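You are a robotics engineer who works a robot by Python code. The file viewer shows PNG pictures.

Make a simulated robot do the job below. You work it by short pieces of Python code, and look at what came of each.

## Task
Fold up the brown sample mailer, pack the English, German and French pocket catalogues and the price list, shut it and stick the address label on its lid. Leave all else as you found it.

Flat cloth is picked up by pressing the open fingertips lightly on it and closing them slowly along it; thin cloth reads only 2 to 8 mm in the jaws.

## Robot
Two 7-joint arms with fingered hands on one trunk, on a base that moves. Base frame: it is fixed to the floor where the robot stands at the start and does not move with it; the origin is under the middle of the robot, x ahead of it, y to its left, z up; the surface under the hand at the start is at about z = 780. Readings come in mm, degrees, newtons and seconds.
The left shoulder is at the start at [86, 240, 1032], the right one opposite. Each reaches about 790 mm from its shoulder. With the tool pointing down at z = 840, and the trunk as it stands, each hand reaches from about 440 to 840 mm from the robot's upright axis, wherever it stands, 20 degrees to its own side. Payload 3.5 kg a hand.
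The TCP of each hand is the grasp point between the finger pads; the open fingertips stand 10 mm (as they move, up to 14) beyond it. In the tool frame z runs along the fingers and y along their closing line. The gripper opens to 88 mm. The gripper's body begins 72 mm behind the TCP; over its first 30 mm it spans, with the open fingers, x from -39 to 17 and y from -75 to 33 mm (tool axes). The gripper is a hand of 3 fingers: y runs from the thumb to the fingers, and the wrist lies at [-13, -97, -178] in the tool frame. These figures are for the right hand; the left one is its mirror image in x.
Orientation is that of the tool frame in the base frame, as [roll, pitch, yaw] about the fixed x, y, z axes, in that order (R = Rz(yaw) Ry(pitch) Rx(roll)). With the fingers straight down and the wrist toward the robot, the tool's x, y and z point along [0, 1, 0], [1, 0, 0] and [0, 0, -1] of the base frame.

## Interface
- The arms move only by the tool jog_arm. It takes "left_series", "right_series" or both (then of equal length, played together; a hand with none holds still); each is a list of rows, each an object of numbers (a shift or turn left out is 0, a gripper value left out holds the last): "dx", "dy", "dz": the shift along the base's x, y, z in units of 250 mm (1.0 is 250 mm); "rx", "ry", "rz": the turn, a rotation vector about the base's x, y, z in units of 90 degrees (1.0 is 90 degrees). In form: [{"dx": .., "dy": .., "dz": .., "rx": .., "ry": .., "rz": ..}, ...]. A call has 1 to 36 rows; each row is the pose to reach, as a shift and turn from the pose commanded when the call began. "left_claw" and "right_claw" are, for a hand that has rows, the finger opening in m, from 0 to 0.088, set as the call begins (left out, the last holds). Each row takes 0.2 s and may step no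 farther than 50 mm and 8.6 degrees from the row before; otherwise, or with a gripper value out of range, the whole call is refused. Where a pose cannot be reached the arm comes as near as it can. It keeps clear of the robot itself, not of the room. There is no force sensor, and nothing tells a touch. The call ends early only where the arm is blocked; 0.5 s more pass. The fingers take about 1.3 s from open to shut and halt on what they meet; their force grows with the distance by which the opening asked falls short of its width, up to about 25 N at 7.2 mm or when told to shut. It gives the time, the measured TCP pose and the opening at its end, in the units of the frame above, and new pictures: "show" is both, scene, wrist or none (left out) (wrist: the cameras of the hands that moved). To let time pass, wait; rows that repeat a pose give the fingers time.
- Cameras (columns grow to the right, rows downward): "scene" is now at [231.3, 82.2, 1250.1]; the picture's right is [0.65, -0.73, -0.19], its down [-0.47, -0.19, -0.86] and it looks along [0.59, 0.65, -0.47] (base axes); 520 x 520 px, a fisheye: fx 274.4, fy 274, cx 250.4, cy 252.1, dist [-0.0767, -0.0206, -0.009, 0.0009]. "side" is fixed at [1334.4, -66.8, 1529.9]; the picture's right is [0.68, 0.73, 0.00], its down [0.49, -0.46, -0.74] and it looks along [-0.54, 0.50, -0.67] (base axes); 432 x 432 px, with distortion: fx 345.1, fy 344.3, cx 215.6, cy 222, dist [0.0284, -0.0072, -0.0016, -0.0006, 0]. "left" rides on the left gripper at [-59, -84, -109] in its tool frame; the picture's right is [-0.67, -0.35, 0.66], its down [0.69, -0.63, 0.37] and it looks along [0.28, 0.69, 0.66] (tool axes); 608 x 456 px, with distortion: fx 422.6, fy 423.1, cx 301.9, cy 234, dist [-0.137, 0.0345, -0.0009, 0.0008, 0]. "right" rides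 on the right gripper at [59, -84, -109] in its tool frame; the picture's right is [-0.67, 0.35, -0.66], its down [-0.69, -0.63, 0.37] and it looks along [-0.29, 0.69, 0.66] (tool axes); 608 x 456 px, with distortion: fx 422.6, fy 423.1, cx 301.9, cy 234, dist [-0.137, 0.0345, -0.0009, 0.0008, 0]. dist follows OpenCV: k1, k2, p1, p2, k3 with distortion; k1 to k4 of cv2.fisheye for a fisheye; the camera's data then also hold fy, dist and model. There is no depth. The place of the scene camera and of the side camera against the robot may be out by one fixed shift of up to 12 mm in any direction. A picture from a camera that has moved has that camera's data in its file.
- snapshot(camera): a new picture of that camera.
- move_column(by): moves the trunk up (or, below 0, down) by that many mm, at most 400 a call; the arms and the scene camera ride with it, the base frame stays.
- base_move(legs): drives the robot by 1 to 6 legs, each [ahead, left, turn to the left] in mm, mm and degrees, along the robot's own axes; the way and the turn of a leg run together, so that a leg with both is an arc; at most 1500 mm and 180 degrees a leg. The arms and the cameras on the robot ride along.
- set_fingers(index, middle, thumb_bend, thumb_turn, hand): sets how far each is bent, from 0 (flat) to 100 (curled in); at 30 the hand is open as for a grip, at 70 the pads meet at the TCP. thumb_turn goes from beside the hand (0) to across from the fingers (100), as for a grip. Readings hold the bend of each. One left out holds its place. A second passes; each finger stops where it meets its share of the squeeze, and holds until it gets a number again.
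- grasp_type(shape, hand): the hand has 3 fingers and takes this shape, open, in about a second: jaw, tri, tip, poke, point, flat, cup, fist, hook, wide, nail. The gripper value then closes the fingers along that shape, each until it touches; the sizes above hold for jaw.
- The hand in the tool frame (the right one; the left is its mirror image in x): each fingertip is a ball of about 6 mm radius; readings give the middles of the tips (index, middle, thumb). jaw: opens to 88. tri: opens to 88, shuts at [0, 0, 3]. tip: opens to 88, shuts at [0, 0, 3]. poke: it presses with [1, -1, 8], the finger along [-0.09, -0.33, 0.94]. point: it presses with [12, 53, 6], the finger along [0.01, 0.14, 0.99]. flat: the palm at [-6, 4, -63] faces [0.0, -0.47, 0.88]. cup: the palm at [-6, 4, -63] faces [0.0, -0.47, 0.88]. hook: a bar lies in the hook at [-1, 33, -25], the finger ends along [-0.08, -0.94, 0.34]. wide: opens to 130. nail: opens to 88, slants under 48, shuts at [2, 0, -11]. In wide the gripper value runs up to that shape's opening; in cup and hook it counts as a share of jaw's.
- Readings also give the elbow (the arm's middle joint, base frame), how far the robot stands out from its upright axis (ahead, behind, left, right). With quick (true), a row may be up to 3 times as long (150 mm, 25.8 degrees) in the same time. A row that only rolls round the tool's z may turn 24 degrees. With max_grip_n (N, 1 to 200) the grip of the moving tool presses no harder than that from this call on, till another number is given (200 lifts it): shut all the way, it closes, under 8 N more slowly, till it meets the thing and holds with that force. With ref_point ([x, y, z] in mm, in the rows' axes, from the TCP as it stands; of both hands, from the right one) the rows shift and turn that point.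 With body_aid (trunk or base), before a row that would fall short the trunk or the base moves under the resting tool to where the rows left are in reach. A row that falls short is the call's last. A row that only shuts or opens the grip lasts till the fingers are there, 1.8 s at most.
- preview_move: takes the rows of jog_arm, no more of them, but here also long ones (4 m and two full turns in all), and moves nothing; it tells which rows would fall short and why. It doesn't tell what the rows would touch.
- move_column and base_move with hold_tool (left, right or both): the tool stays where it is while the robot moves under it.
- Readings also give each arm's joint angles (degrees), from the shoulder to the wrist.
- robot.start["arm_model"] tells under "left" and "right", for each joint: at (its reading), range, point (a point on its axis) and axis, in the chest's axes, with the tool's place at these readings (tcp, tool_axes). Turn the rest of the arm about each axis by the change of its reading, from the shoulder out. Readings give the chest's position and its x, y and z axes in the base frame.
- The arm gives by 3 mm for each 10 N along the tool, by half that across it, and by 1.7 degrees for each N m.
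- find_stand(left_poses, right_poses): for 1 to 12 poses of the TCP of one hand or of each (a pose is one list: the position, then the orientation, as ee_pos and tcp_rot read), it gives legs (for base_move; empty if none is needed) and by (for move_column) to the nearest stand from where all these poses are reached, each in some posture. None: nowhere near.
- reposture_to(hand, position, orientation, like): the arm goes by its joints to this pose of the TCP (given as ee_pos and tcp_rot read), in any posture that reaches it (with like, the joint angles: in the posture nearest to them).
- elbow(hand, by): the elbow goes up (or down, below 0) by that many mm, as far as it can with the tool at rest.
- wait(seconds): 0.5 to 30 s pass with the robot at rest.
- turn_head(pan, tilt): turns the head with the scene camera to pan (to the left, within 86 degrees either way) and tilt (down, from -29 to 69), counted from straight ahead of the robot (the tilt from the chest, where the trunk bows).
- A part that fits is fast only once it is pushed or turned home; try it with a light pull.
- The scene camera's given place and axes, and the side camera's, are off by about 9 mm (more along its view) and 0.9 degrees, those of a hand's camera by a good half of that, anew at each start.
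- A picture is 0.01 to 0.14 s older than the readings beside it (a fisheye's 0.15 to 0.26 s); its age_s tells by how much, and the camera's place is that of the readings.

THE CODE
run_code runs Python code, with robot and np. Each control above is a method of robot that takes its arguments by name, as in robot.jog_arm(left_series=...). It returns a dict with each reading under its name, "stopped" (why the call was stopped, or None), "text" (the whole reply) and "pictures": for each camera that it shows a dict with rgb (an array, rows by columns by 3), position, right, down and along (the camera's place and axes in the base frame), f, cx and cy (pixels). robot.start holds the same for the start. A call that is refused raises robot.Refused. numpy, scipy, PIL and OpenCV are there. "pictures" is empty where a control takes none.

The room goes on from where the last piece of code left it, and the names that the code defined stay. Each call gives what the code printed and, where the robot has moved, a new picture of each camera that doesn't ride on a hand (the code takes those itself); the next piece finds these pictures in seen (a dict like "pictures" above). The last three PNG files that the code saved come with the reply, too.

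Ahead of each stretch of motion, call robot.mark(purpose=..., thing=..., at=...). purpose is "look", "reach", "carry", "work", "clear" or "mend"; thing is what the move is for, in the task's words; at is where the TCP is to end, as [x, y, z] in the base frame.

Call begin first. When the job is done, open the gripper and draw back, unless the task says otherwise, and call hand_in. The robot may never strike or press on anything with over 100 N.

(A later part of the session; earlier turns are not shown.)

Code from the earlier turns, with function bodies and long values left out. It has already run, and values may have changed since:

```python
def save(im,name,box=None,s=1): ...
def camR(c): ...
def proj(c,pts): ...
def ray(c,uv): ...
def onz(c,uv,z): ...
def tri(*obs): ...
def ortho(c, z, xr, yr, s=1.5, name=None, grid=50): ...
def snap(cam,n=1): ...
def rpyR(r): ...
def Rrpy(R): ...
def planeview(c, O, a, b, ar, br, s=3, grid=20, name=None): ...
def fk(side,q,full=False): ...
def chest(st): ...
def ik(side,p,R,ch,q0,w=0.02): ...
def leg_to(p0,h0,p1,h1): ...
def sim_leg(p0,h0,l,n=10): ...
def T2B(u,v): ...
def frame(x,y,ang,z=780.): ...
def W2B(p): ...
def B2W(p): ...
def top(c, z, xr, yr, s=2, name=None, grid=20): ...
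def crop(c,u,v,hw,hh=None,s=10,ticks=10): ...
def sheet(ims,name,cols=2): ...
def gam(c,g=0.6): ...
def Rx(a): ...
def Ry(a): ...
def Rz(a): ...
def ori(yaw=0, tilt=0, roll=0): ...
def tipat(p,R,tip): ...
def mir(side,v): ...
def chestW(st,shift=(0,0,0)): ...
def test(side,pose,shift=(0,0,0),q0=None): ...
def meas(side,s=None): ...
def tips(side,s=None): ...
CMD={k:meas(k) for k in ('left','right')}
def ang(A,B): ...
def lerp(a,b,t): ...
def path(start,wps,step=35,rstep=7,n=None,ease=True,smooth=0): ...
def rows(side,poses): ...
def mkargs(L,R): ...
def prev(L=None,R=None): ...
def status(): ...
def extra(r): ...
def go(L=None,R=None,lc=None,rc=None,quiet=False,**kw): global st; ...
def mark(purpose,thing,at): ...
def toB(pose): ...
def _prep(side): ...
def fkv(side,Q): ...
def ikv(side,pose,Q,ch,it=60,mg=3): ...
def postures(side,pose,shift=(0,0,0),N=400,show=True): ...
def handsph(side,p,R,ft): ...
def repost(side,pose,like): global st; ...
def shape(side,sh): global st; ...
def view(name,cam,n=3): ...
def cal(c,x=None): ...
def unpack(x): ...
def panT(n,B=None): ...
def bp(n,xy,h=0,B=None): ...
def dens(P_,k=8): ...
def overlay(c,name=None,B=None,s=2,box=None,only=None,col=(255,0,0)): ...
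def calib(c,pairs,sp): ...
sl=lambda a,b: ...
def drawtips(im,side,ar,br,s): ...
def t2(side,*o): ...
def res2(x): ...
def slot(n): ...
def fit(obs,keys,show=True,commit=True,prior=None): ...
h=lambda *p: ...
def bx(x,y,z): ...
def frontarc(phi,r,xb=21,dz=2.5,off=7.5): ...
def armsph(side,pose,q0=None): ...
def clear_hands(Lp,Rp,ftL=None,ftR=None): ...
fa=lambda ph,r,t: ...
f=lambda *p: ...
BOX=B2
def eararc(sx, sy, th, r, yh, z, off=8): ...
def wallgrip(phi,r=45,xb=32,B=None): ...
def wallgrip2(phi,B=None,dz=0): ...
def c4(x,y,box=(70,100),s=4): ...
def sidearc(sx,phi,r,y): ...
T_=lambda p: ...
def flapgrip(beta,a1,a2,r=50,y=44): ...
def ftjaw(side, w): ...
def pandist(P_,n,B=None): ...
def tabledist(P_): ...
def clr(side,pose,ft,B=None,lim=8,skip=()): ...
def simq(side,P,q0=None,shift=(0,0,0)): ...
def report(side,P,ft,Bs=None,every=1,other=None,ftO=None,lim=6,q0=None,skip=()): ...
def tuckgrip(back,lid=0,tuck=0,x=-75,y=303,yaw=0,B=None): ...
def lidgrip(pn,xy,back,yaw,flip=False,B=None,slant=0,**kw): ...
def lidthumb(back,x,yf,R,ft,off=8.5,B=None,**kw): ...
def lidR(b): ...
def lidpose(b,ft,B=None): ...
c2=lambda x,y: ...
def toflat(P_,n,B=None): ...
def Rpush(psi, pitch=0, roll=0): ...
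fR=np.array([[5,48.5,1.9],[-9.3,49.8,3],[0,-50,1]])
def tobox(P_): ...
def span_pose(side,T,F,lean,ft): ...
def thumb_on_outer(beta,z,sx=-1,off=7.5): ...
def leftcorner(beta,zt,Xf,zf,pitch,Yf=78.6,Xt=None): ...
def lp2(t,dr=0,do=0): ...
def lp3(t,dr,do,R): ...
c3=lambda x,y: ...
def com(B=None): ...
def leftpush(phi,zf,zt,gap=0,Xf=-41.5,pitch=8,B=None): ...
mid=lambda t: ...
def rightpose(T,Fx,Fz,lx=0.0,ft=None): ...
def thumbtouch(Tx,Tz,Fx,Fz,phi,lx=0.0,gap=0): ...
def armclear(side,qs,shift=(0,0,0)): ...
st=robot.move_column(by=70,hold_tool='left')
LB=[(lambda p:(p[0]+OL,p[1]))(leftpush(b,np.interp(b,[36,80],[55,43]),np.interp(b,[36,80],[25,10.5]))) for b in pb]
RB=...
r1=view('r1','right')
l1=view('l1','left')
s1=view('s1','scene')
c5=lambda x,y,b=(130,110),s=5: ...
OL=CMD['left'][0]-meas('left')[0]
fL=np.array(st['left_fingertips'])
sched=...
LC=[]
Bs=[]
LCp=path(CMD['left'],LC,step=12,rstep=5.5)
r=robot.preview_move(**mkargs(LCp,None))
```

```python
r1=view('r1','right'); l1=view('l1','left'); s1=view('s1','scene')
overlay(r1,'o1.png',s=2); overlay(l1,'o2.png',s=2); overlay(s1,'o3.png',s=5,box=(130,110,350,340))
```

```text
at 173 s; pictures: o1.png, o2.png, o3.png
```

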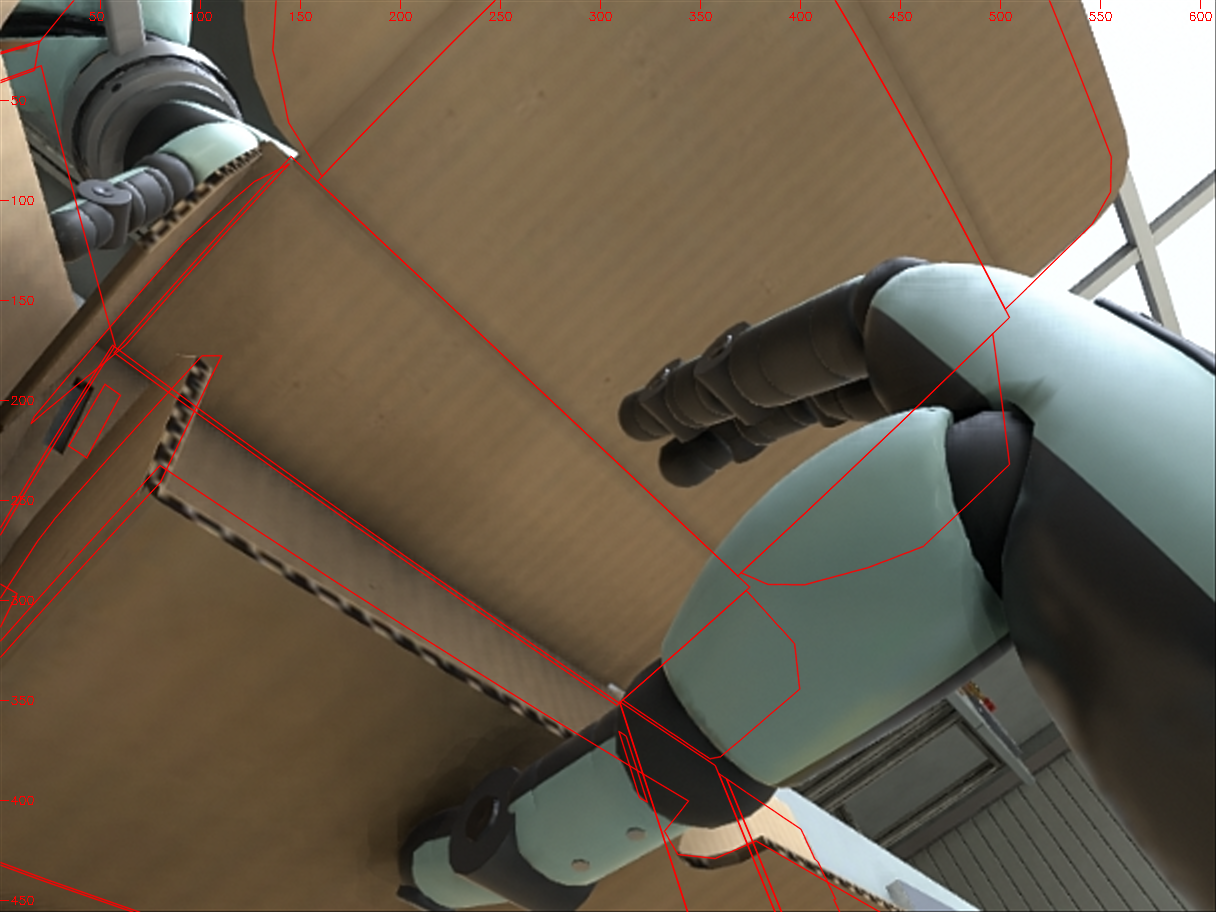

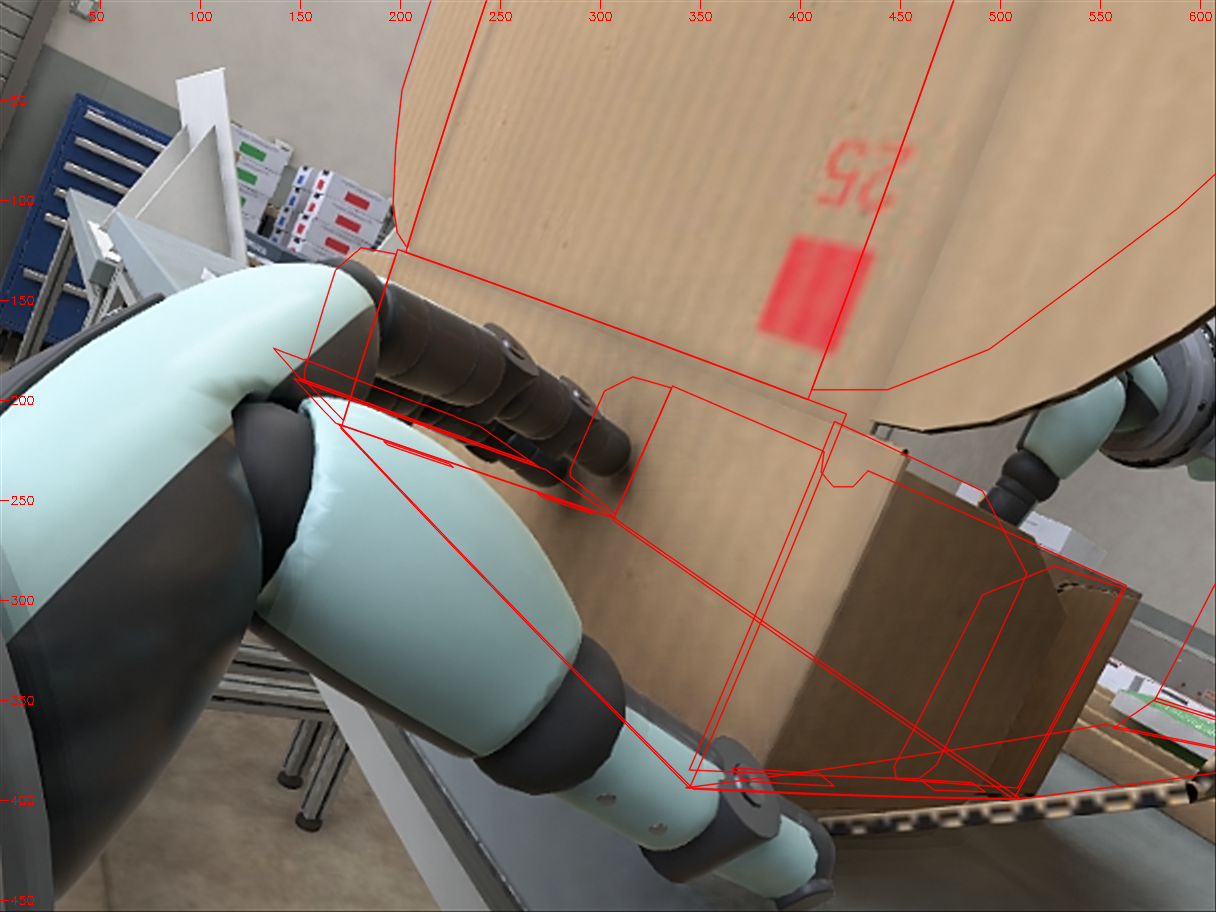

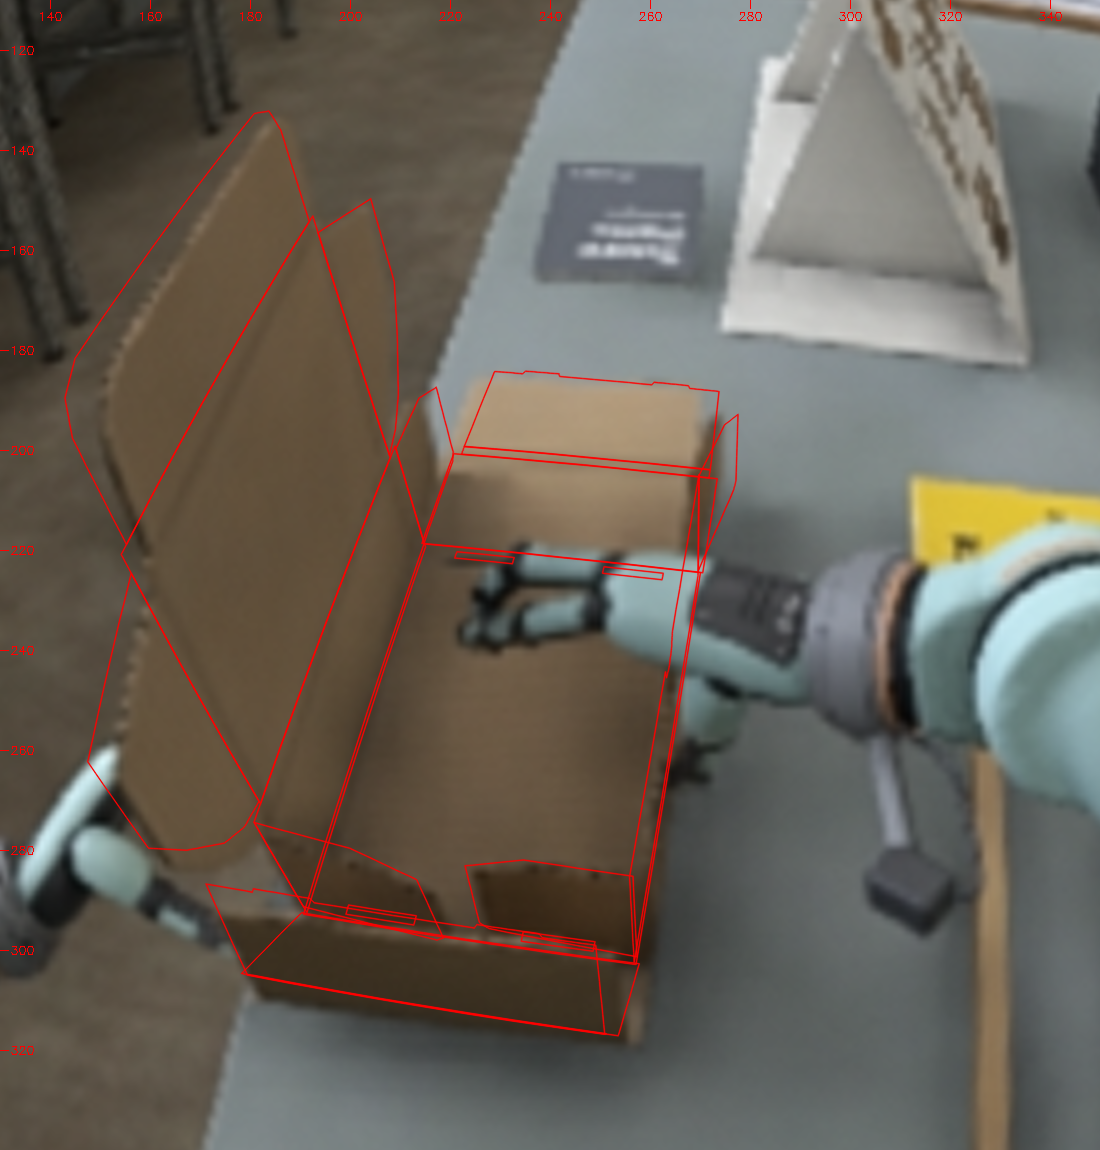

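```python
st=robot.wait(seconds=0.5); status(); print(st['t'])
l2=view('l2','left',1); s2=view('s2','scene',1); r2=view('r2','right',1)
overlay(l2,'o2.png',s=2); overlay(s2,'o3.png',s=5,box=(130,110,350,340)); overlay(r2,'o1.png',s=2)
```

```text
left tcp [-129.6  132.3  808.4] off [-0.6 -0.4 -0.6] ang 0.3 w 79.8 q [ 12.  12.  13.  85. 132. -81.  -1.] elbow [-495.  253.  816.]
    tips [[-93.8, 124.8, 826.5], [-79.8, 126.8, 816.9], [-176.7, 133.8, 790.9]] tool [[-5.0, 40.2, 4.7], [9.1, 49.9, 3.7], [-0.2, -50.3, 1.3]] [38.0, 30.0, 34.0, 97.0]
right tcp [-84.    6.1 854. ] off [-0.2 -1.9 -1.4] ang 0.1 w 79.6 q [ 47.  28. -40.  98.  79. -45. -12.] elbow [-311. -384.  906.]
    tips [[-74.7, 47.7, 877.8], [-61.2, 44.9, 877.9], [-97.8, -34.4, 827.7]] tool [[5.0, 48.5, 1.9], [-8.7, 50.1, 3.0], [-0.3, -50.3, -0.1]] [30.0, 30.0, 38.0, 97.0]
175.8
at 176 s; pictures: scene, side, o2.png, o3.png, o1.png
```

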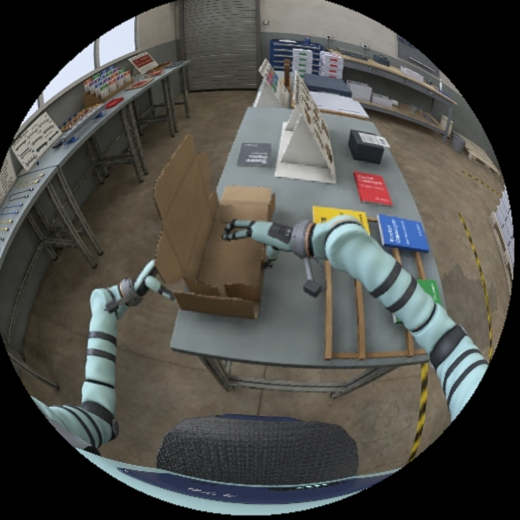

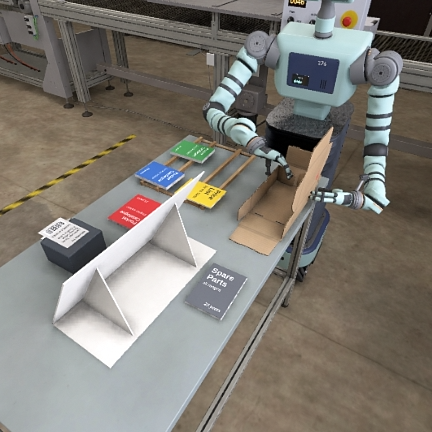

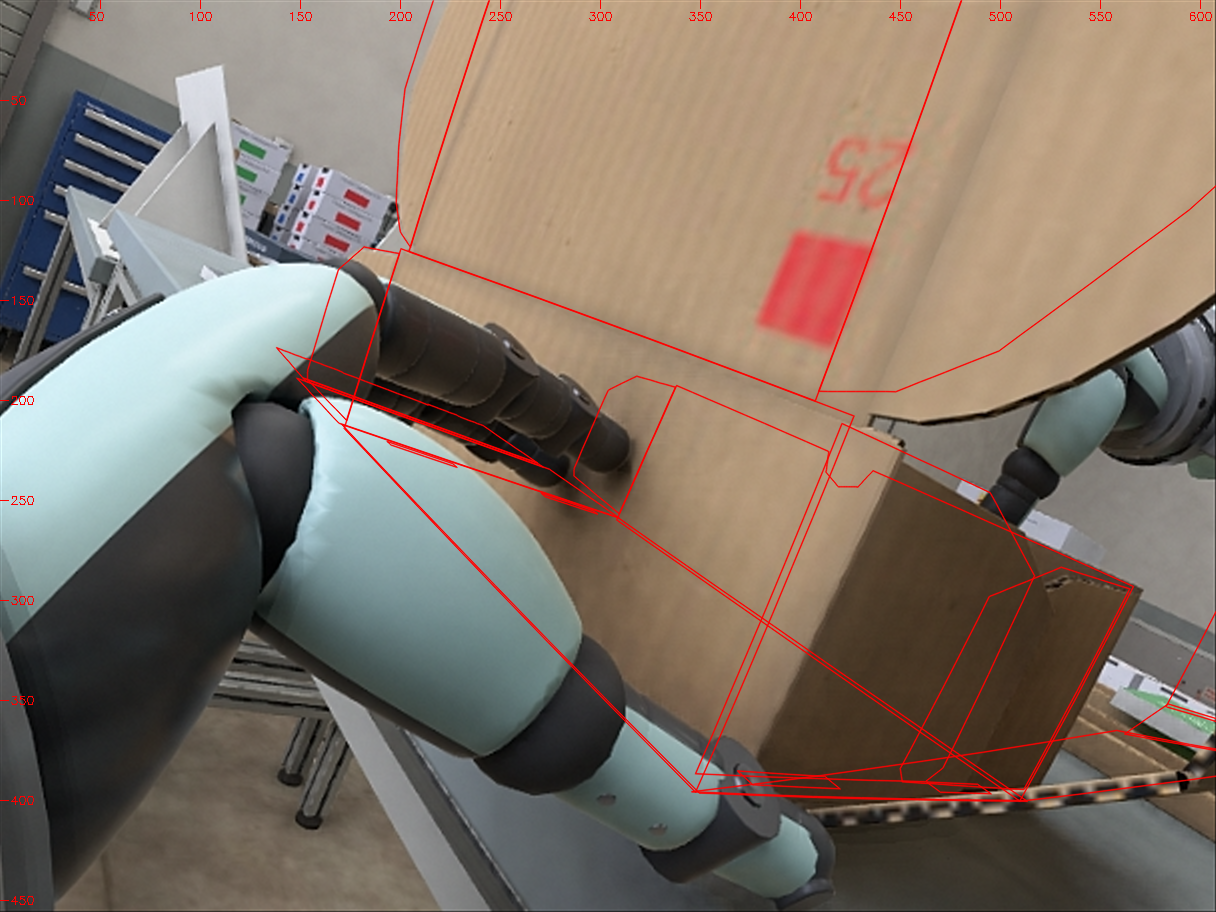

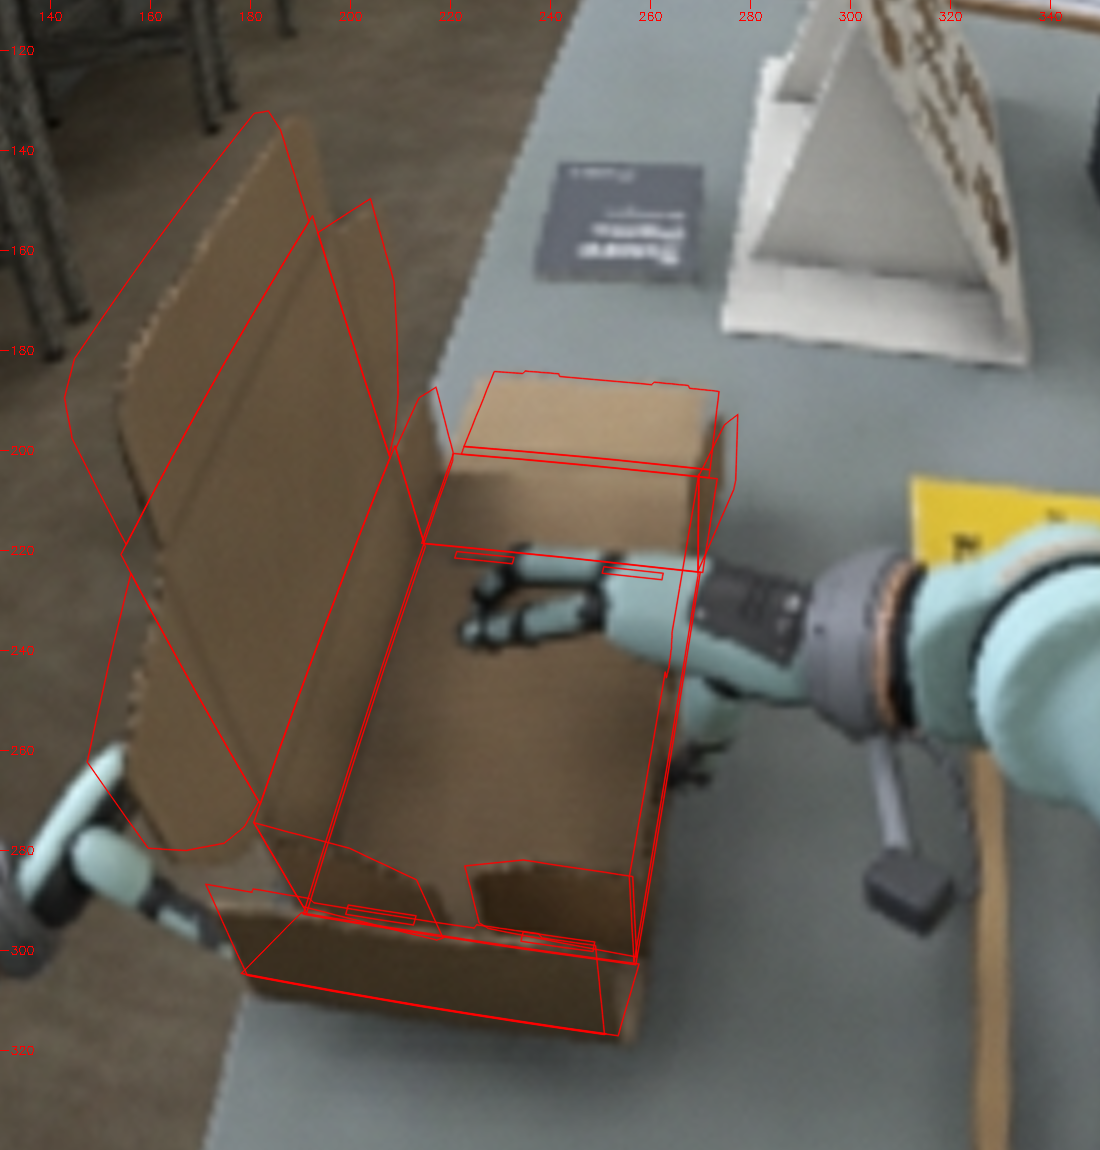

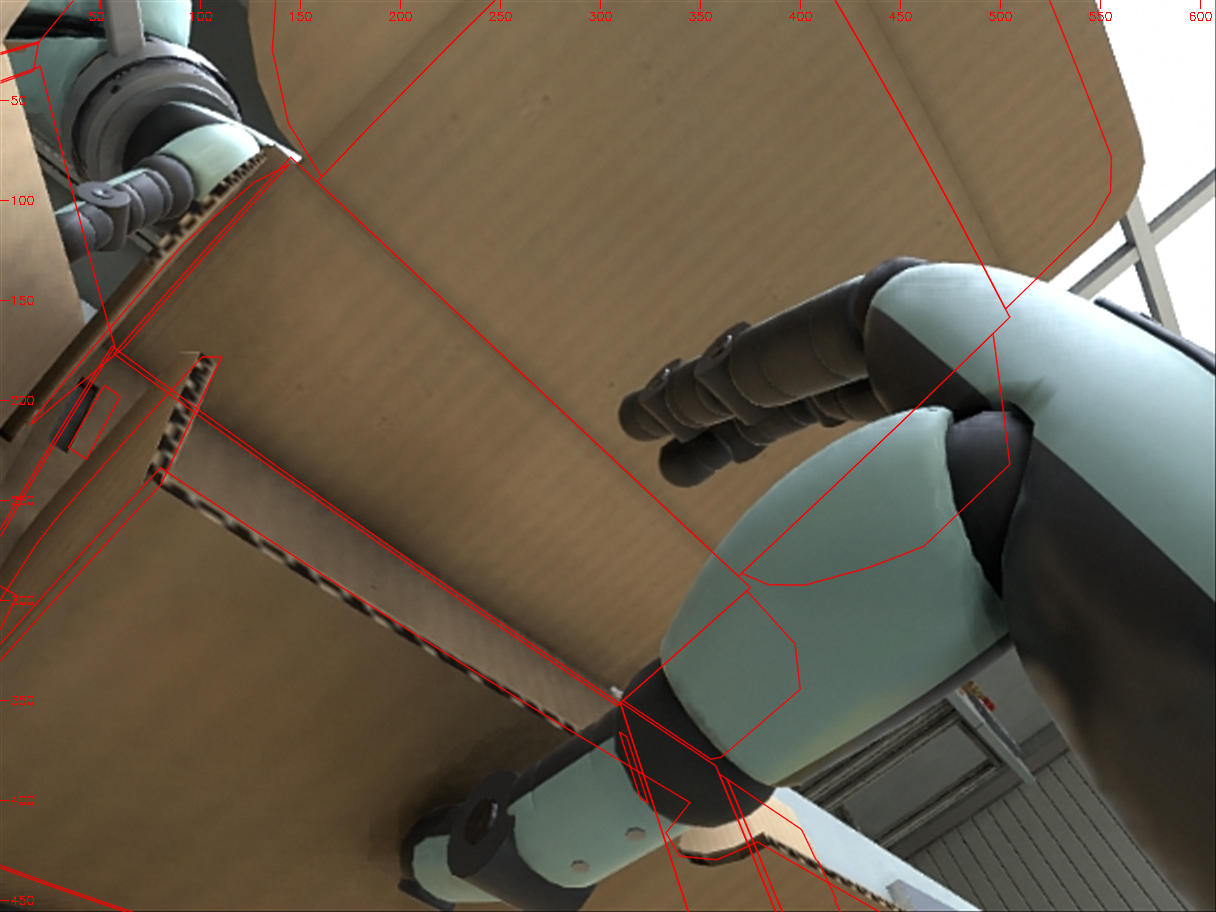

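```python
fit([(s2,('lid',(-99.5,280.8)),c5(163,551)),(s2,('dF',(160,252)),c5(376,209)),(s2,('dN',(-160,252)),c5(128,757)),
     (l2,('back',(-108.2,141.3)),h(903,446)),(l2,('lid',(-99.5,141.3)),h(869,418)),(r2,('lid',(-99.5,141.3)),h(301,158)),
     (s2,('outF',(179.7,72.5)),c5(445,472)),(s2,('inF',(254.2,-66)),c5(701,395)),(s2,('inF',(254.2,66)),c5(478,381)),(s2,('base',(-109.7,-71.3)),c5(645,970)),
     (s2,('outN',(-179.7,72.5)),c5(256,994)),(s2,('outN',(-179.7,-72.5)),c5(632,1042)),
     (r2,slot('NB++'),h(97,385)),(r2,slot('NB+-'),h(69,453)),(r2,('front',(-108.2,-140.5)),h(157,477))],['x','y','a','back','lid','front','outN'])
print(tobox(tips('left')).round(1),tobox(tips('right')).round(1)); print(toflat(tips('left'),'back').round(1),toflat(tips('right'),'front').round(1))
overlay(l2,'o2.png',s=2); overlay(s2,'o3.png',s=5,box=(130,110,350,340))
```

```text
{'x': -49.0, 'y': 44.5, 'a': -1.3, 'back': 87.3, 'lid': -0.2, 'front': 92.3, 'outN': 39.1} resid [[-0.6, 3.9], [-0.4, -1.0], [0.1, 5.5], [1.6, -3.6], [-2.4, 2.1], [-2.1, 5.7], [-2.2, -2.5], [-0.9, -1.2], [-1.4, -1.0], [-0.6, -1.0], [-1.4, 0.0], [-0.2, 0.0], [0.5, 1.2], [-1.4, 0.2], [-0.8, -0.2]]
[[ -46.5   79.3   44.1]
 [ -32.5   81.6   34.5]
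 [-129.6   86.4    8.5]] [[-25.7   2.6  95.4]
 [-12.1   0.2  95.5]
 [-47.  -80.   45.3]]
[[ -46.5  116.7   -6.9]
 [ -32.5  107.2   -9.6]
 [-129.6   81.5  -15.7]] [[ -25.7 -170.6   69. ]
 [ -12.1 -170.6   66.5]
 [ -47.  -117.2  -11.5]]
at 176 s; pictures: o2.png, o3.png
```

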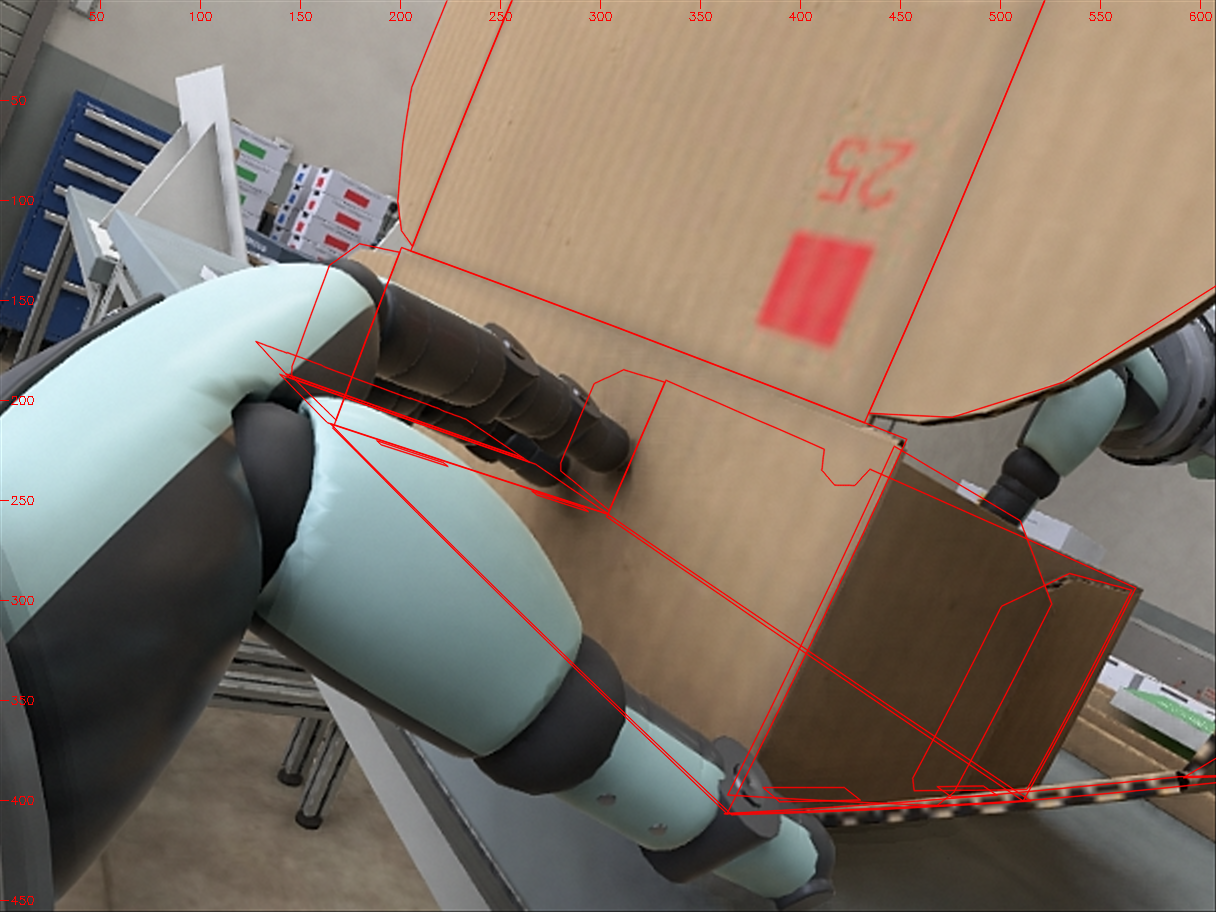

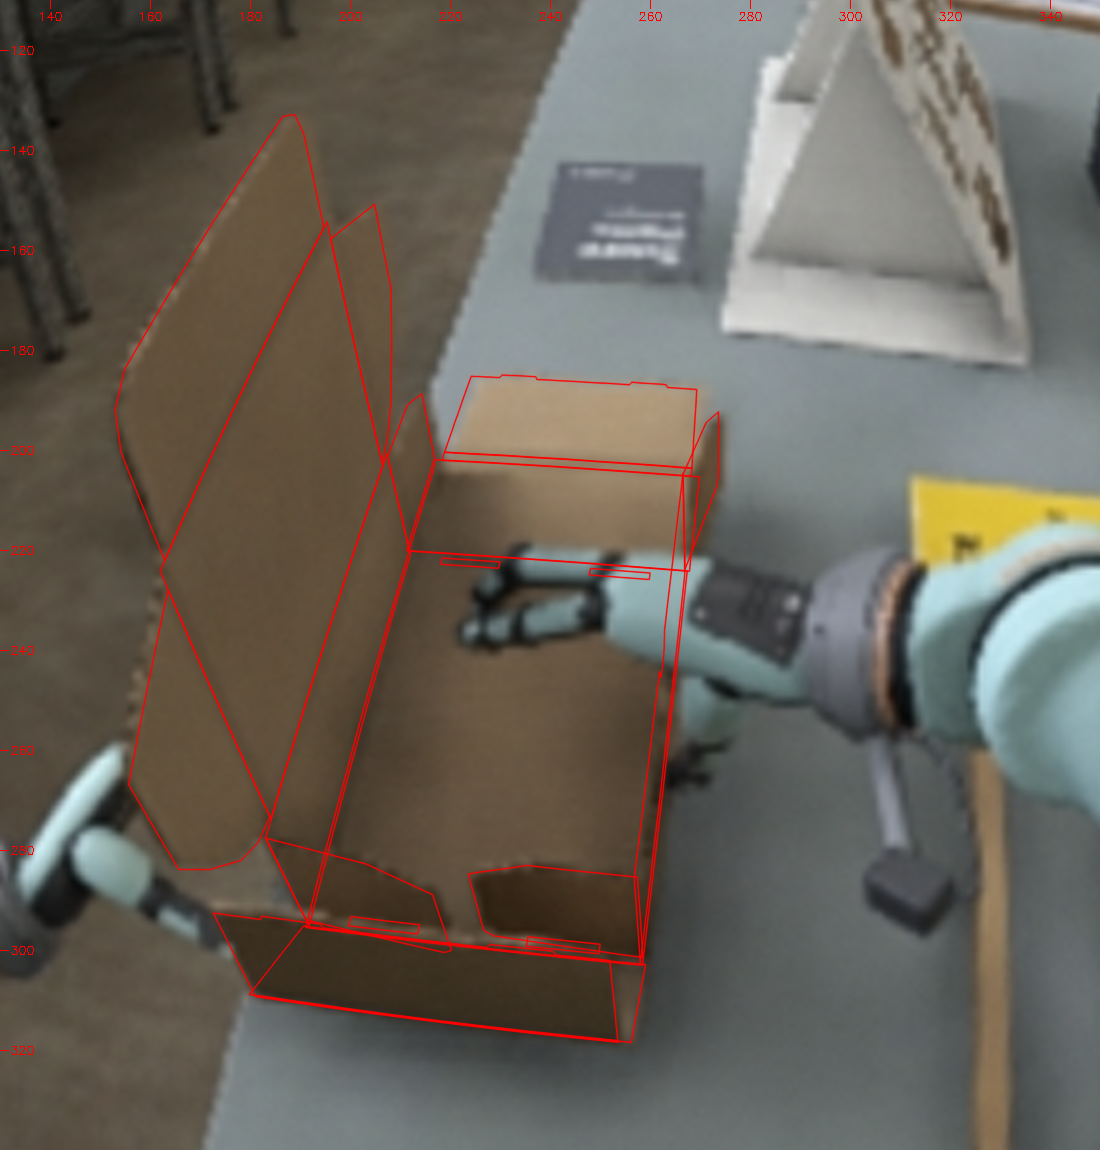

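```python
mark('reach','near side wall of the mailer',CMD['left'][0])
st=robot.set_fingers(thumb_bend=23,hand='left'); extra(st); status()
print(tobox(tips('left')).round(1),tobox(tips('right')).round(1))
l2=view('l2','left',1); s2=view('s2','scene',1); r2=view('r2','right',1)
overlay(l2,'o2.png',s=2); overlay(s2,'o3.png',s=5,box=(130,110,350,340)); overlay(r2,'o1.png',s=2)
```

```text
left tcp [-127.8  132.   810.3] off [ 1.3 -0.6  1.3] ang 0.4 w 75.7 q [ 12.  12.  13.  85. 132. -81.  -1.] elbow [-495.  253.  816.]
    tips [[-96.7, 123.6, 826.2], [-77.9, 126.6, 818.9], [-178.7, 135.7, 791.0]] tool [[-4.7, 35.1, 6.1], [9.1, 49.9, 3.7], [0.3, -54.6, -0.7]] [40.0, 30.0, 14.0, 99.0]
right tcp [-84.1   5.8 853.9] off [-0.3 -2.2 -1.5] ang 0.2 w 78.4 q [ 47.  28. -40.  98.  79. -45. -12.] elbow [-311. -384.  906.]
    tips [[-74.9, 47.4, 877.7], [-61.3, 44.7, 877.8], [-97.8, -33.0, 827.7]] tool [[5.0, 48.5, 1.9], [-8.7, 50.1, 3.0], [0.2, -48.8, 0.6]] [30.0, 30.0, 38.0, 97.0]
[[ -49.4   78.1   43.8]
 [ -30.7   81.5   36.5]
 [-131.7   88.3    8.6]] [[-25.9   2.4  95.3]
 [-12.3  -0.1  95.4]
 [-47.  -78.6  45.3]]
at 178 s; pictures: scene, side, o2.png, o3.png, o1.png
```

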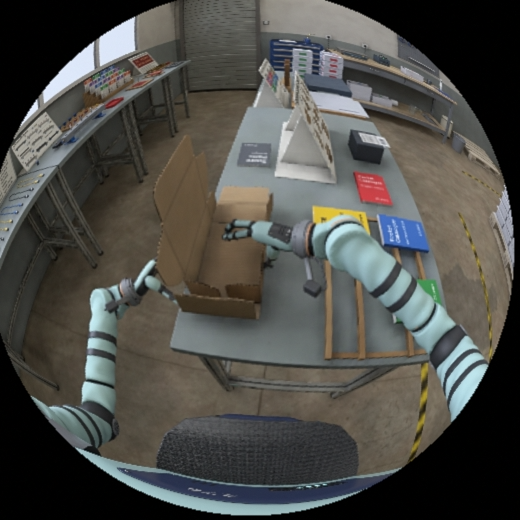

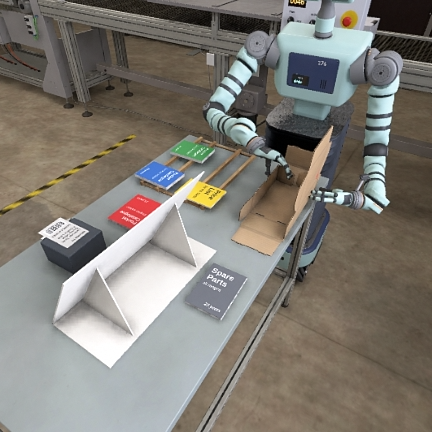

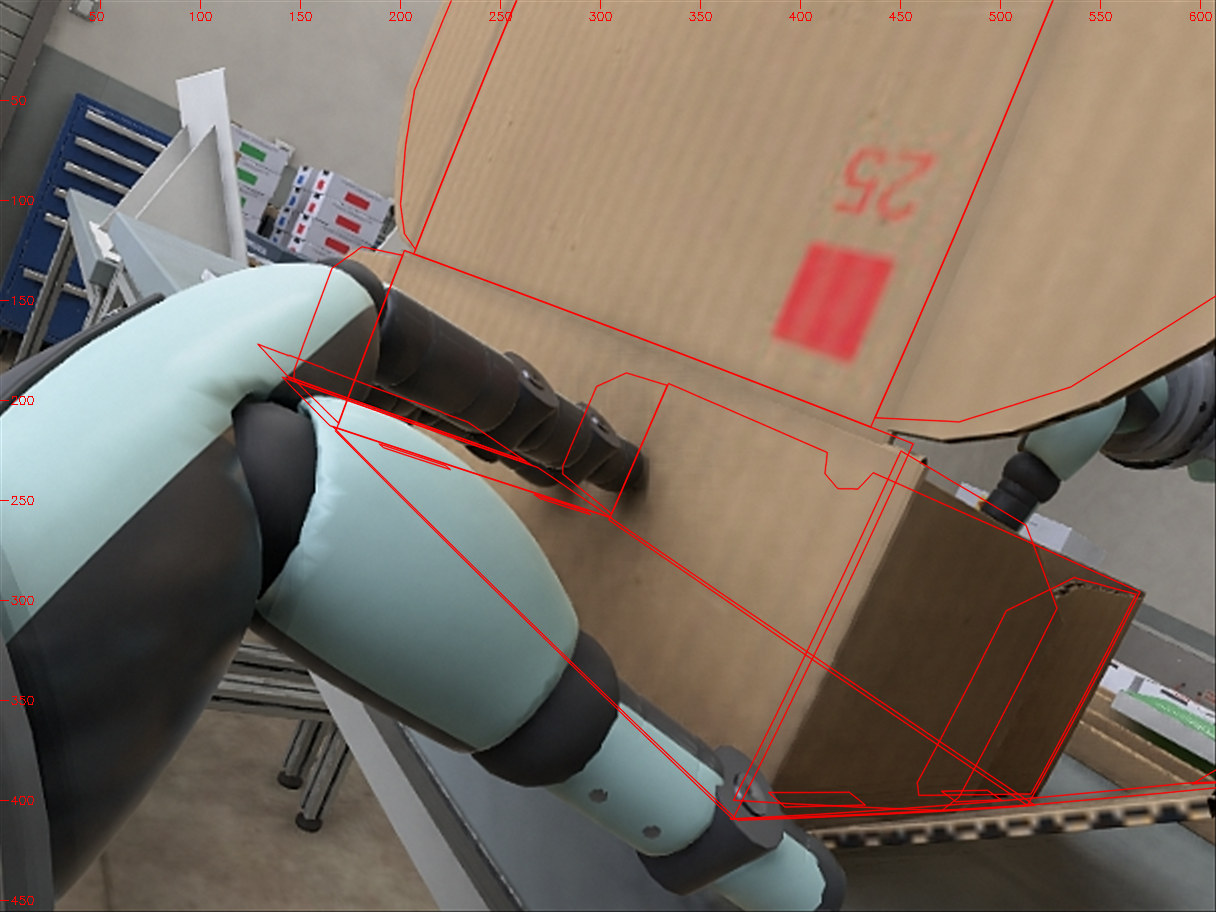

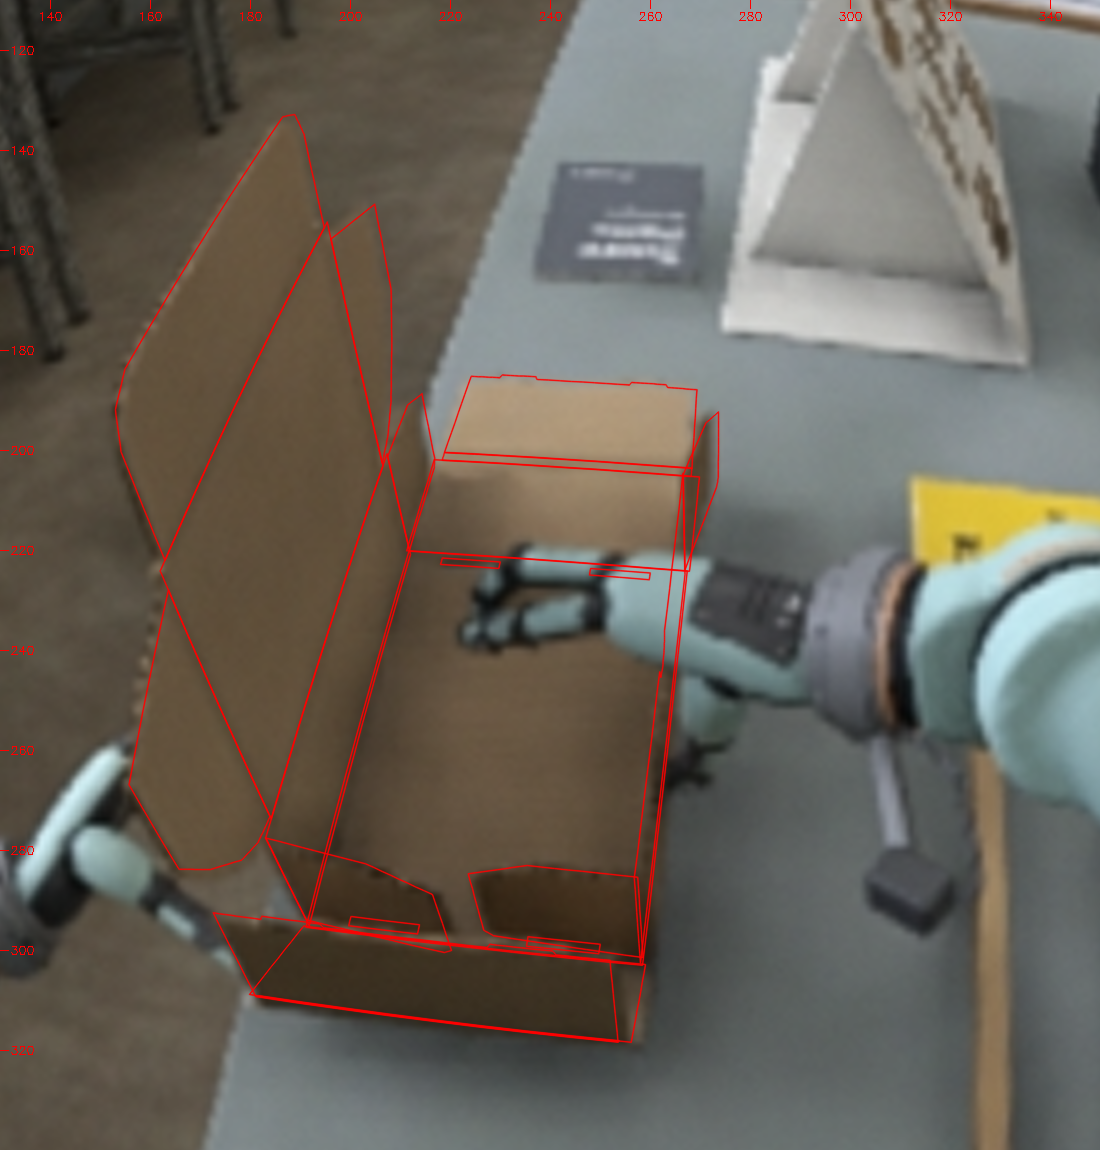

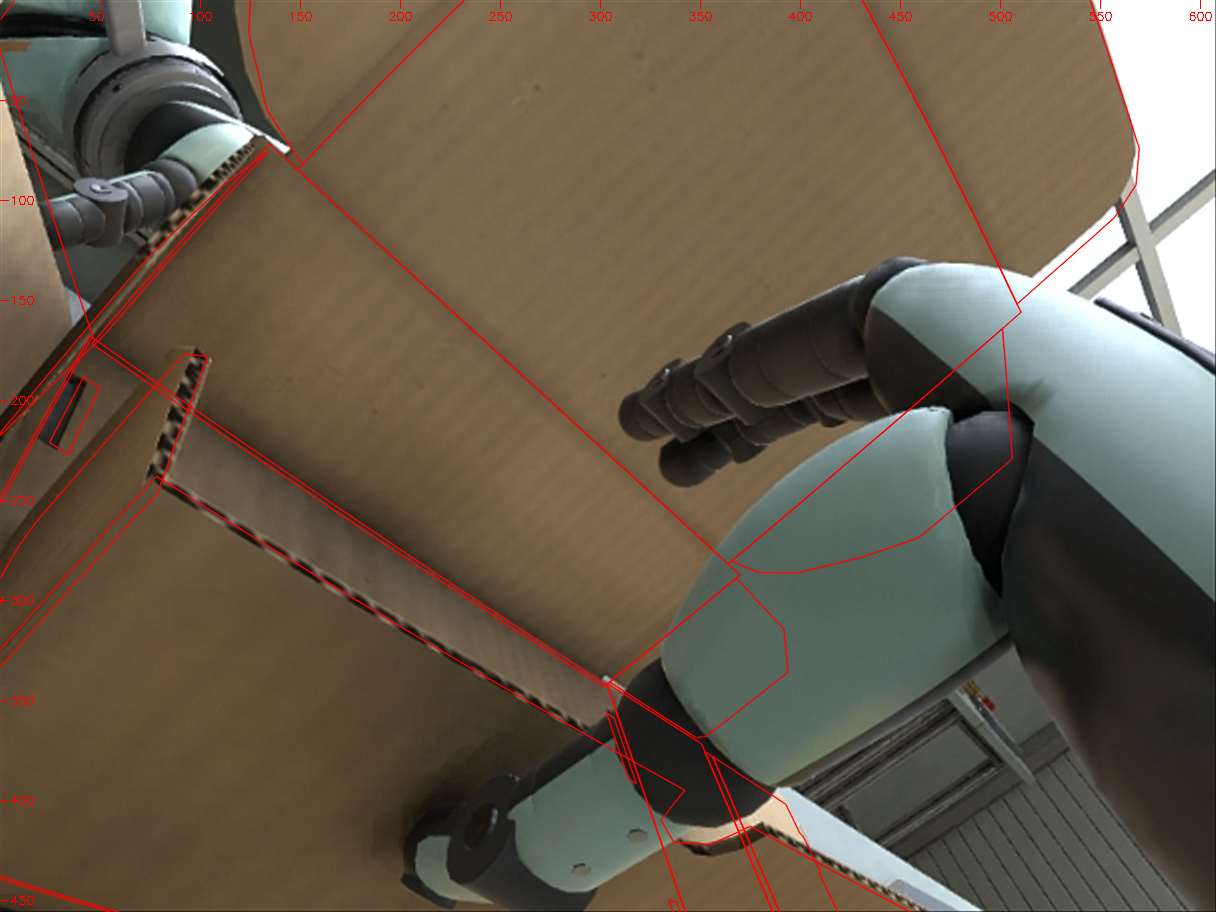

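```python
mark('mend','back wall of the mailer',CMD['left'][0])
st=robot.set_fingers(index=30,middle=30,hand='left'); extra(st); status()
print(tobox(tips('left')).round(1),tobox(tips('right')).round(1))
l2=view('l2','left',1); s2=view('s2','scene',1); r2=view('r2','right',1)
overlay(l2,'o2.png',s=2); overlay(s2,'o3.png',s=5,box=(130,110,350,340)); overlay(r2,'o1.png',s=2)
```

```text
left tcp [-130.9  133.3  809.3] off [-1.8  0.6  0.3] ang 0.3 w 74.6 q [ 12.  12.  13.  85. 132. -81.  -1.] elbow [-495.  253.  816.]
    tips [[-101.5, 125.3, 827.0], [-82.9, 128.1, 817.8], [-181.8, 137.0, 790.0]] tool [[-6.9, 34.1, 5.4], [8.6, 48.1, 3.4], [0.3, -54.6, -0.7]] [42.0, 32.0, 35.0, 100.0]
right tcp [-84.    5.8 854. ] off [-0.2 -2.2 -1.4] ang 0.1 w 78.0 q [ 47.  28. -40.  98.  79. -45. -12.] elbow [-311. -384.  906.]
    tips [[-74.7, 47.4, 877.8], [-61.2, 44.6, 877.9], [-97.3, -32.7, 829.1]] tool [[5.0, 48.5, 1.9], [-8.7, 50.1, 3.0], [-0.1, -47.8, -0.2]] [30.0, 30.0, 38.0, 97.0]
[[ -54.2   79.6   44.6]
 [ -35.7   82.9   35.4]
 [-134.7   89.6    7.6]] [[-25.7   2.3  95.4]
 [-12.1  -0.2  95.5]
 [-46.6 -78.2  46.7]]
at 180 s; pictures: scene, side, o2.png, o3.png, o1.png
```

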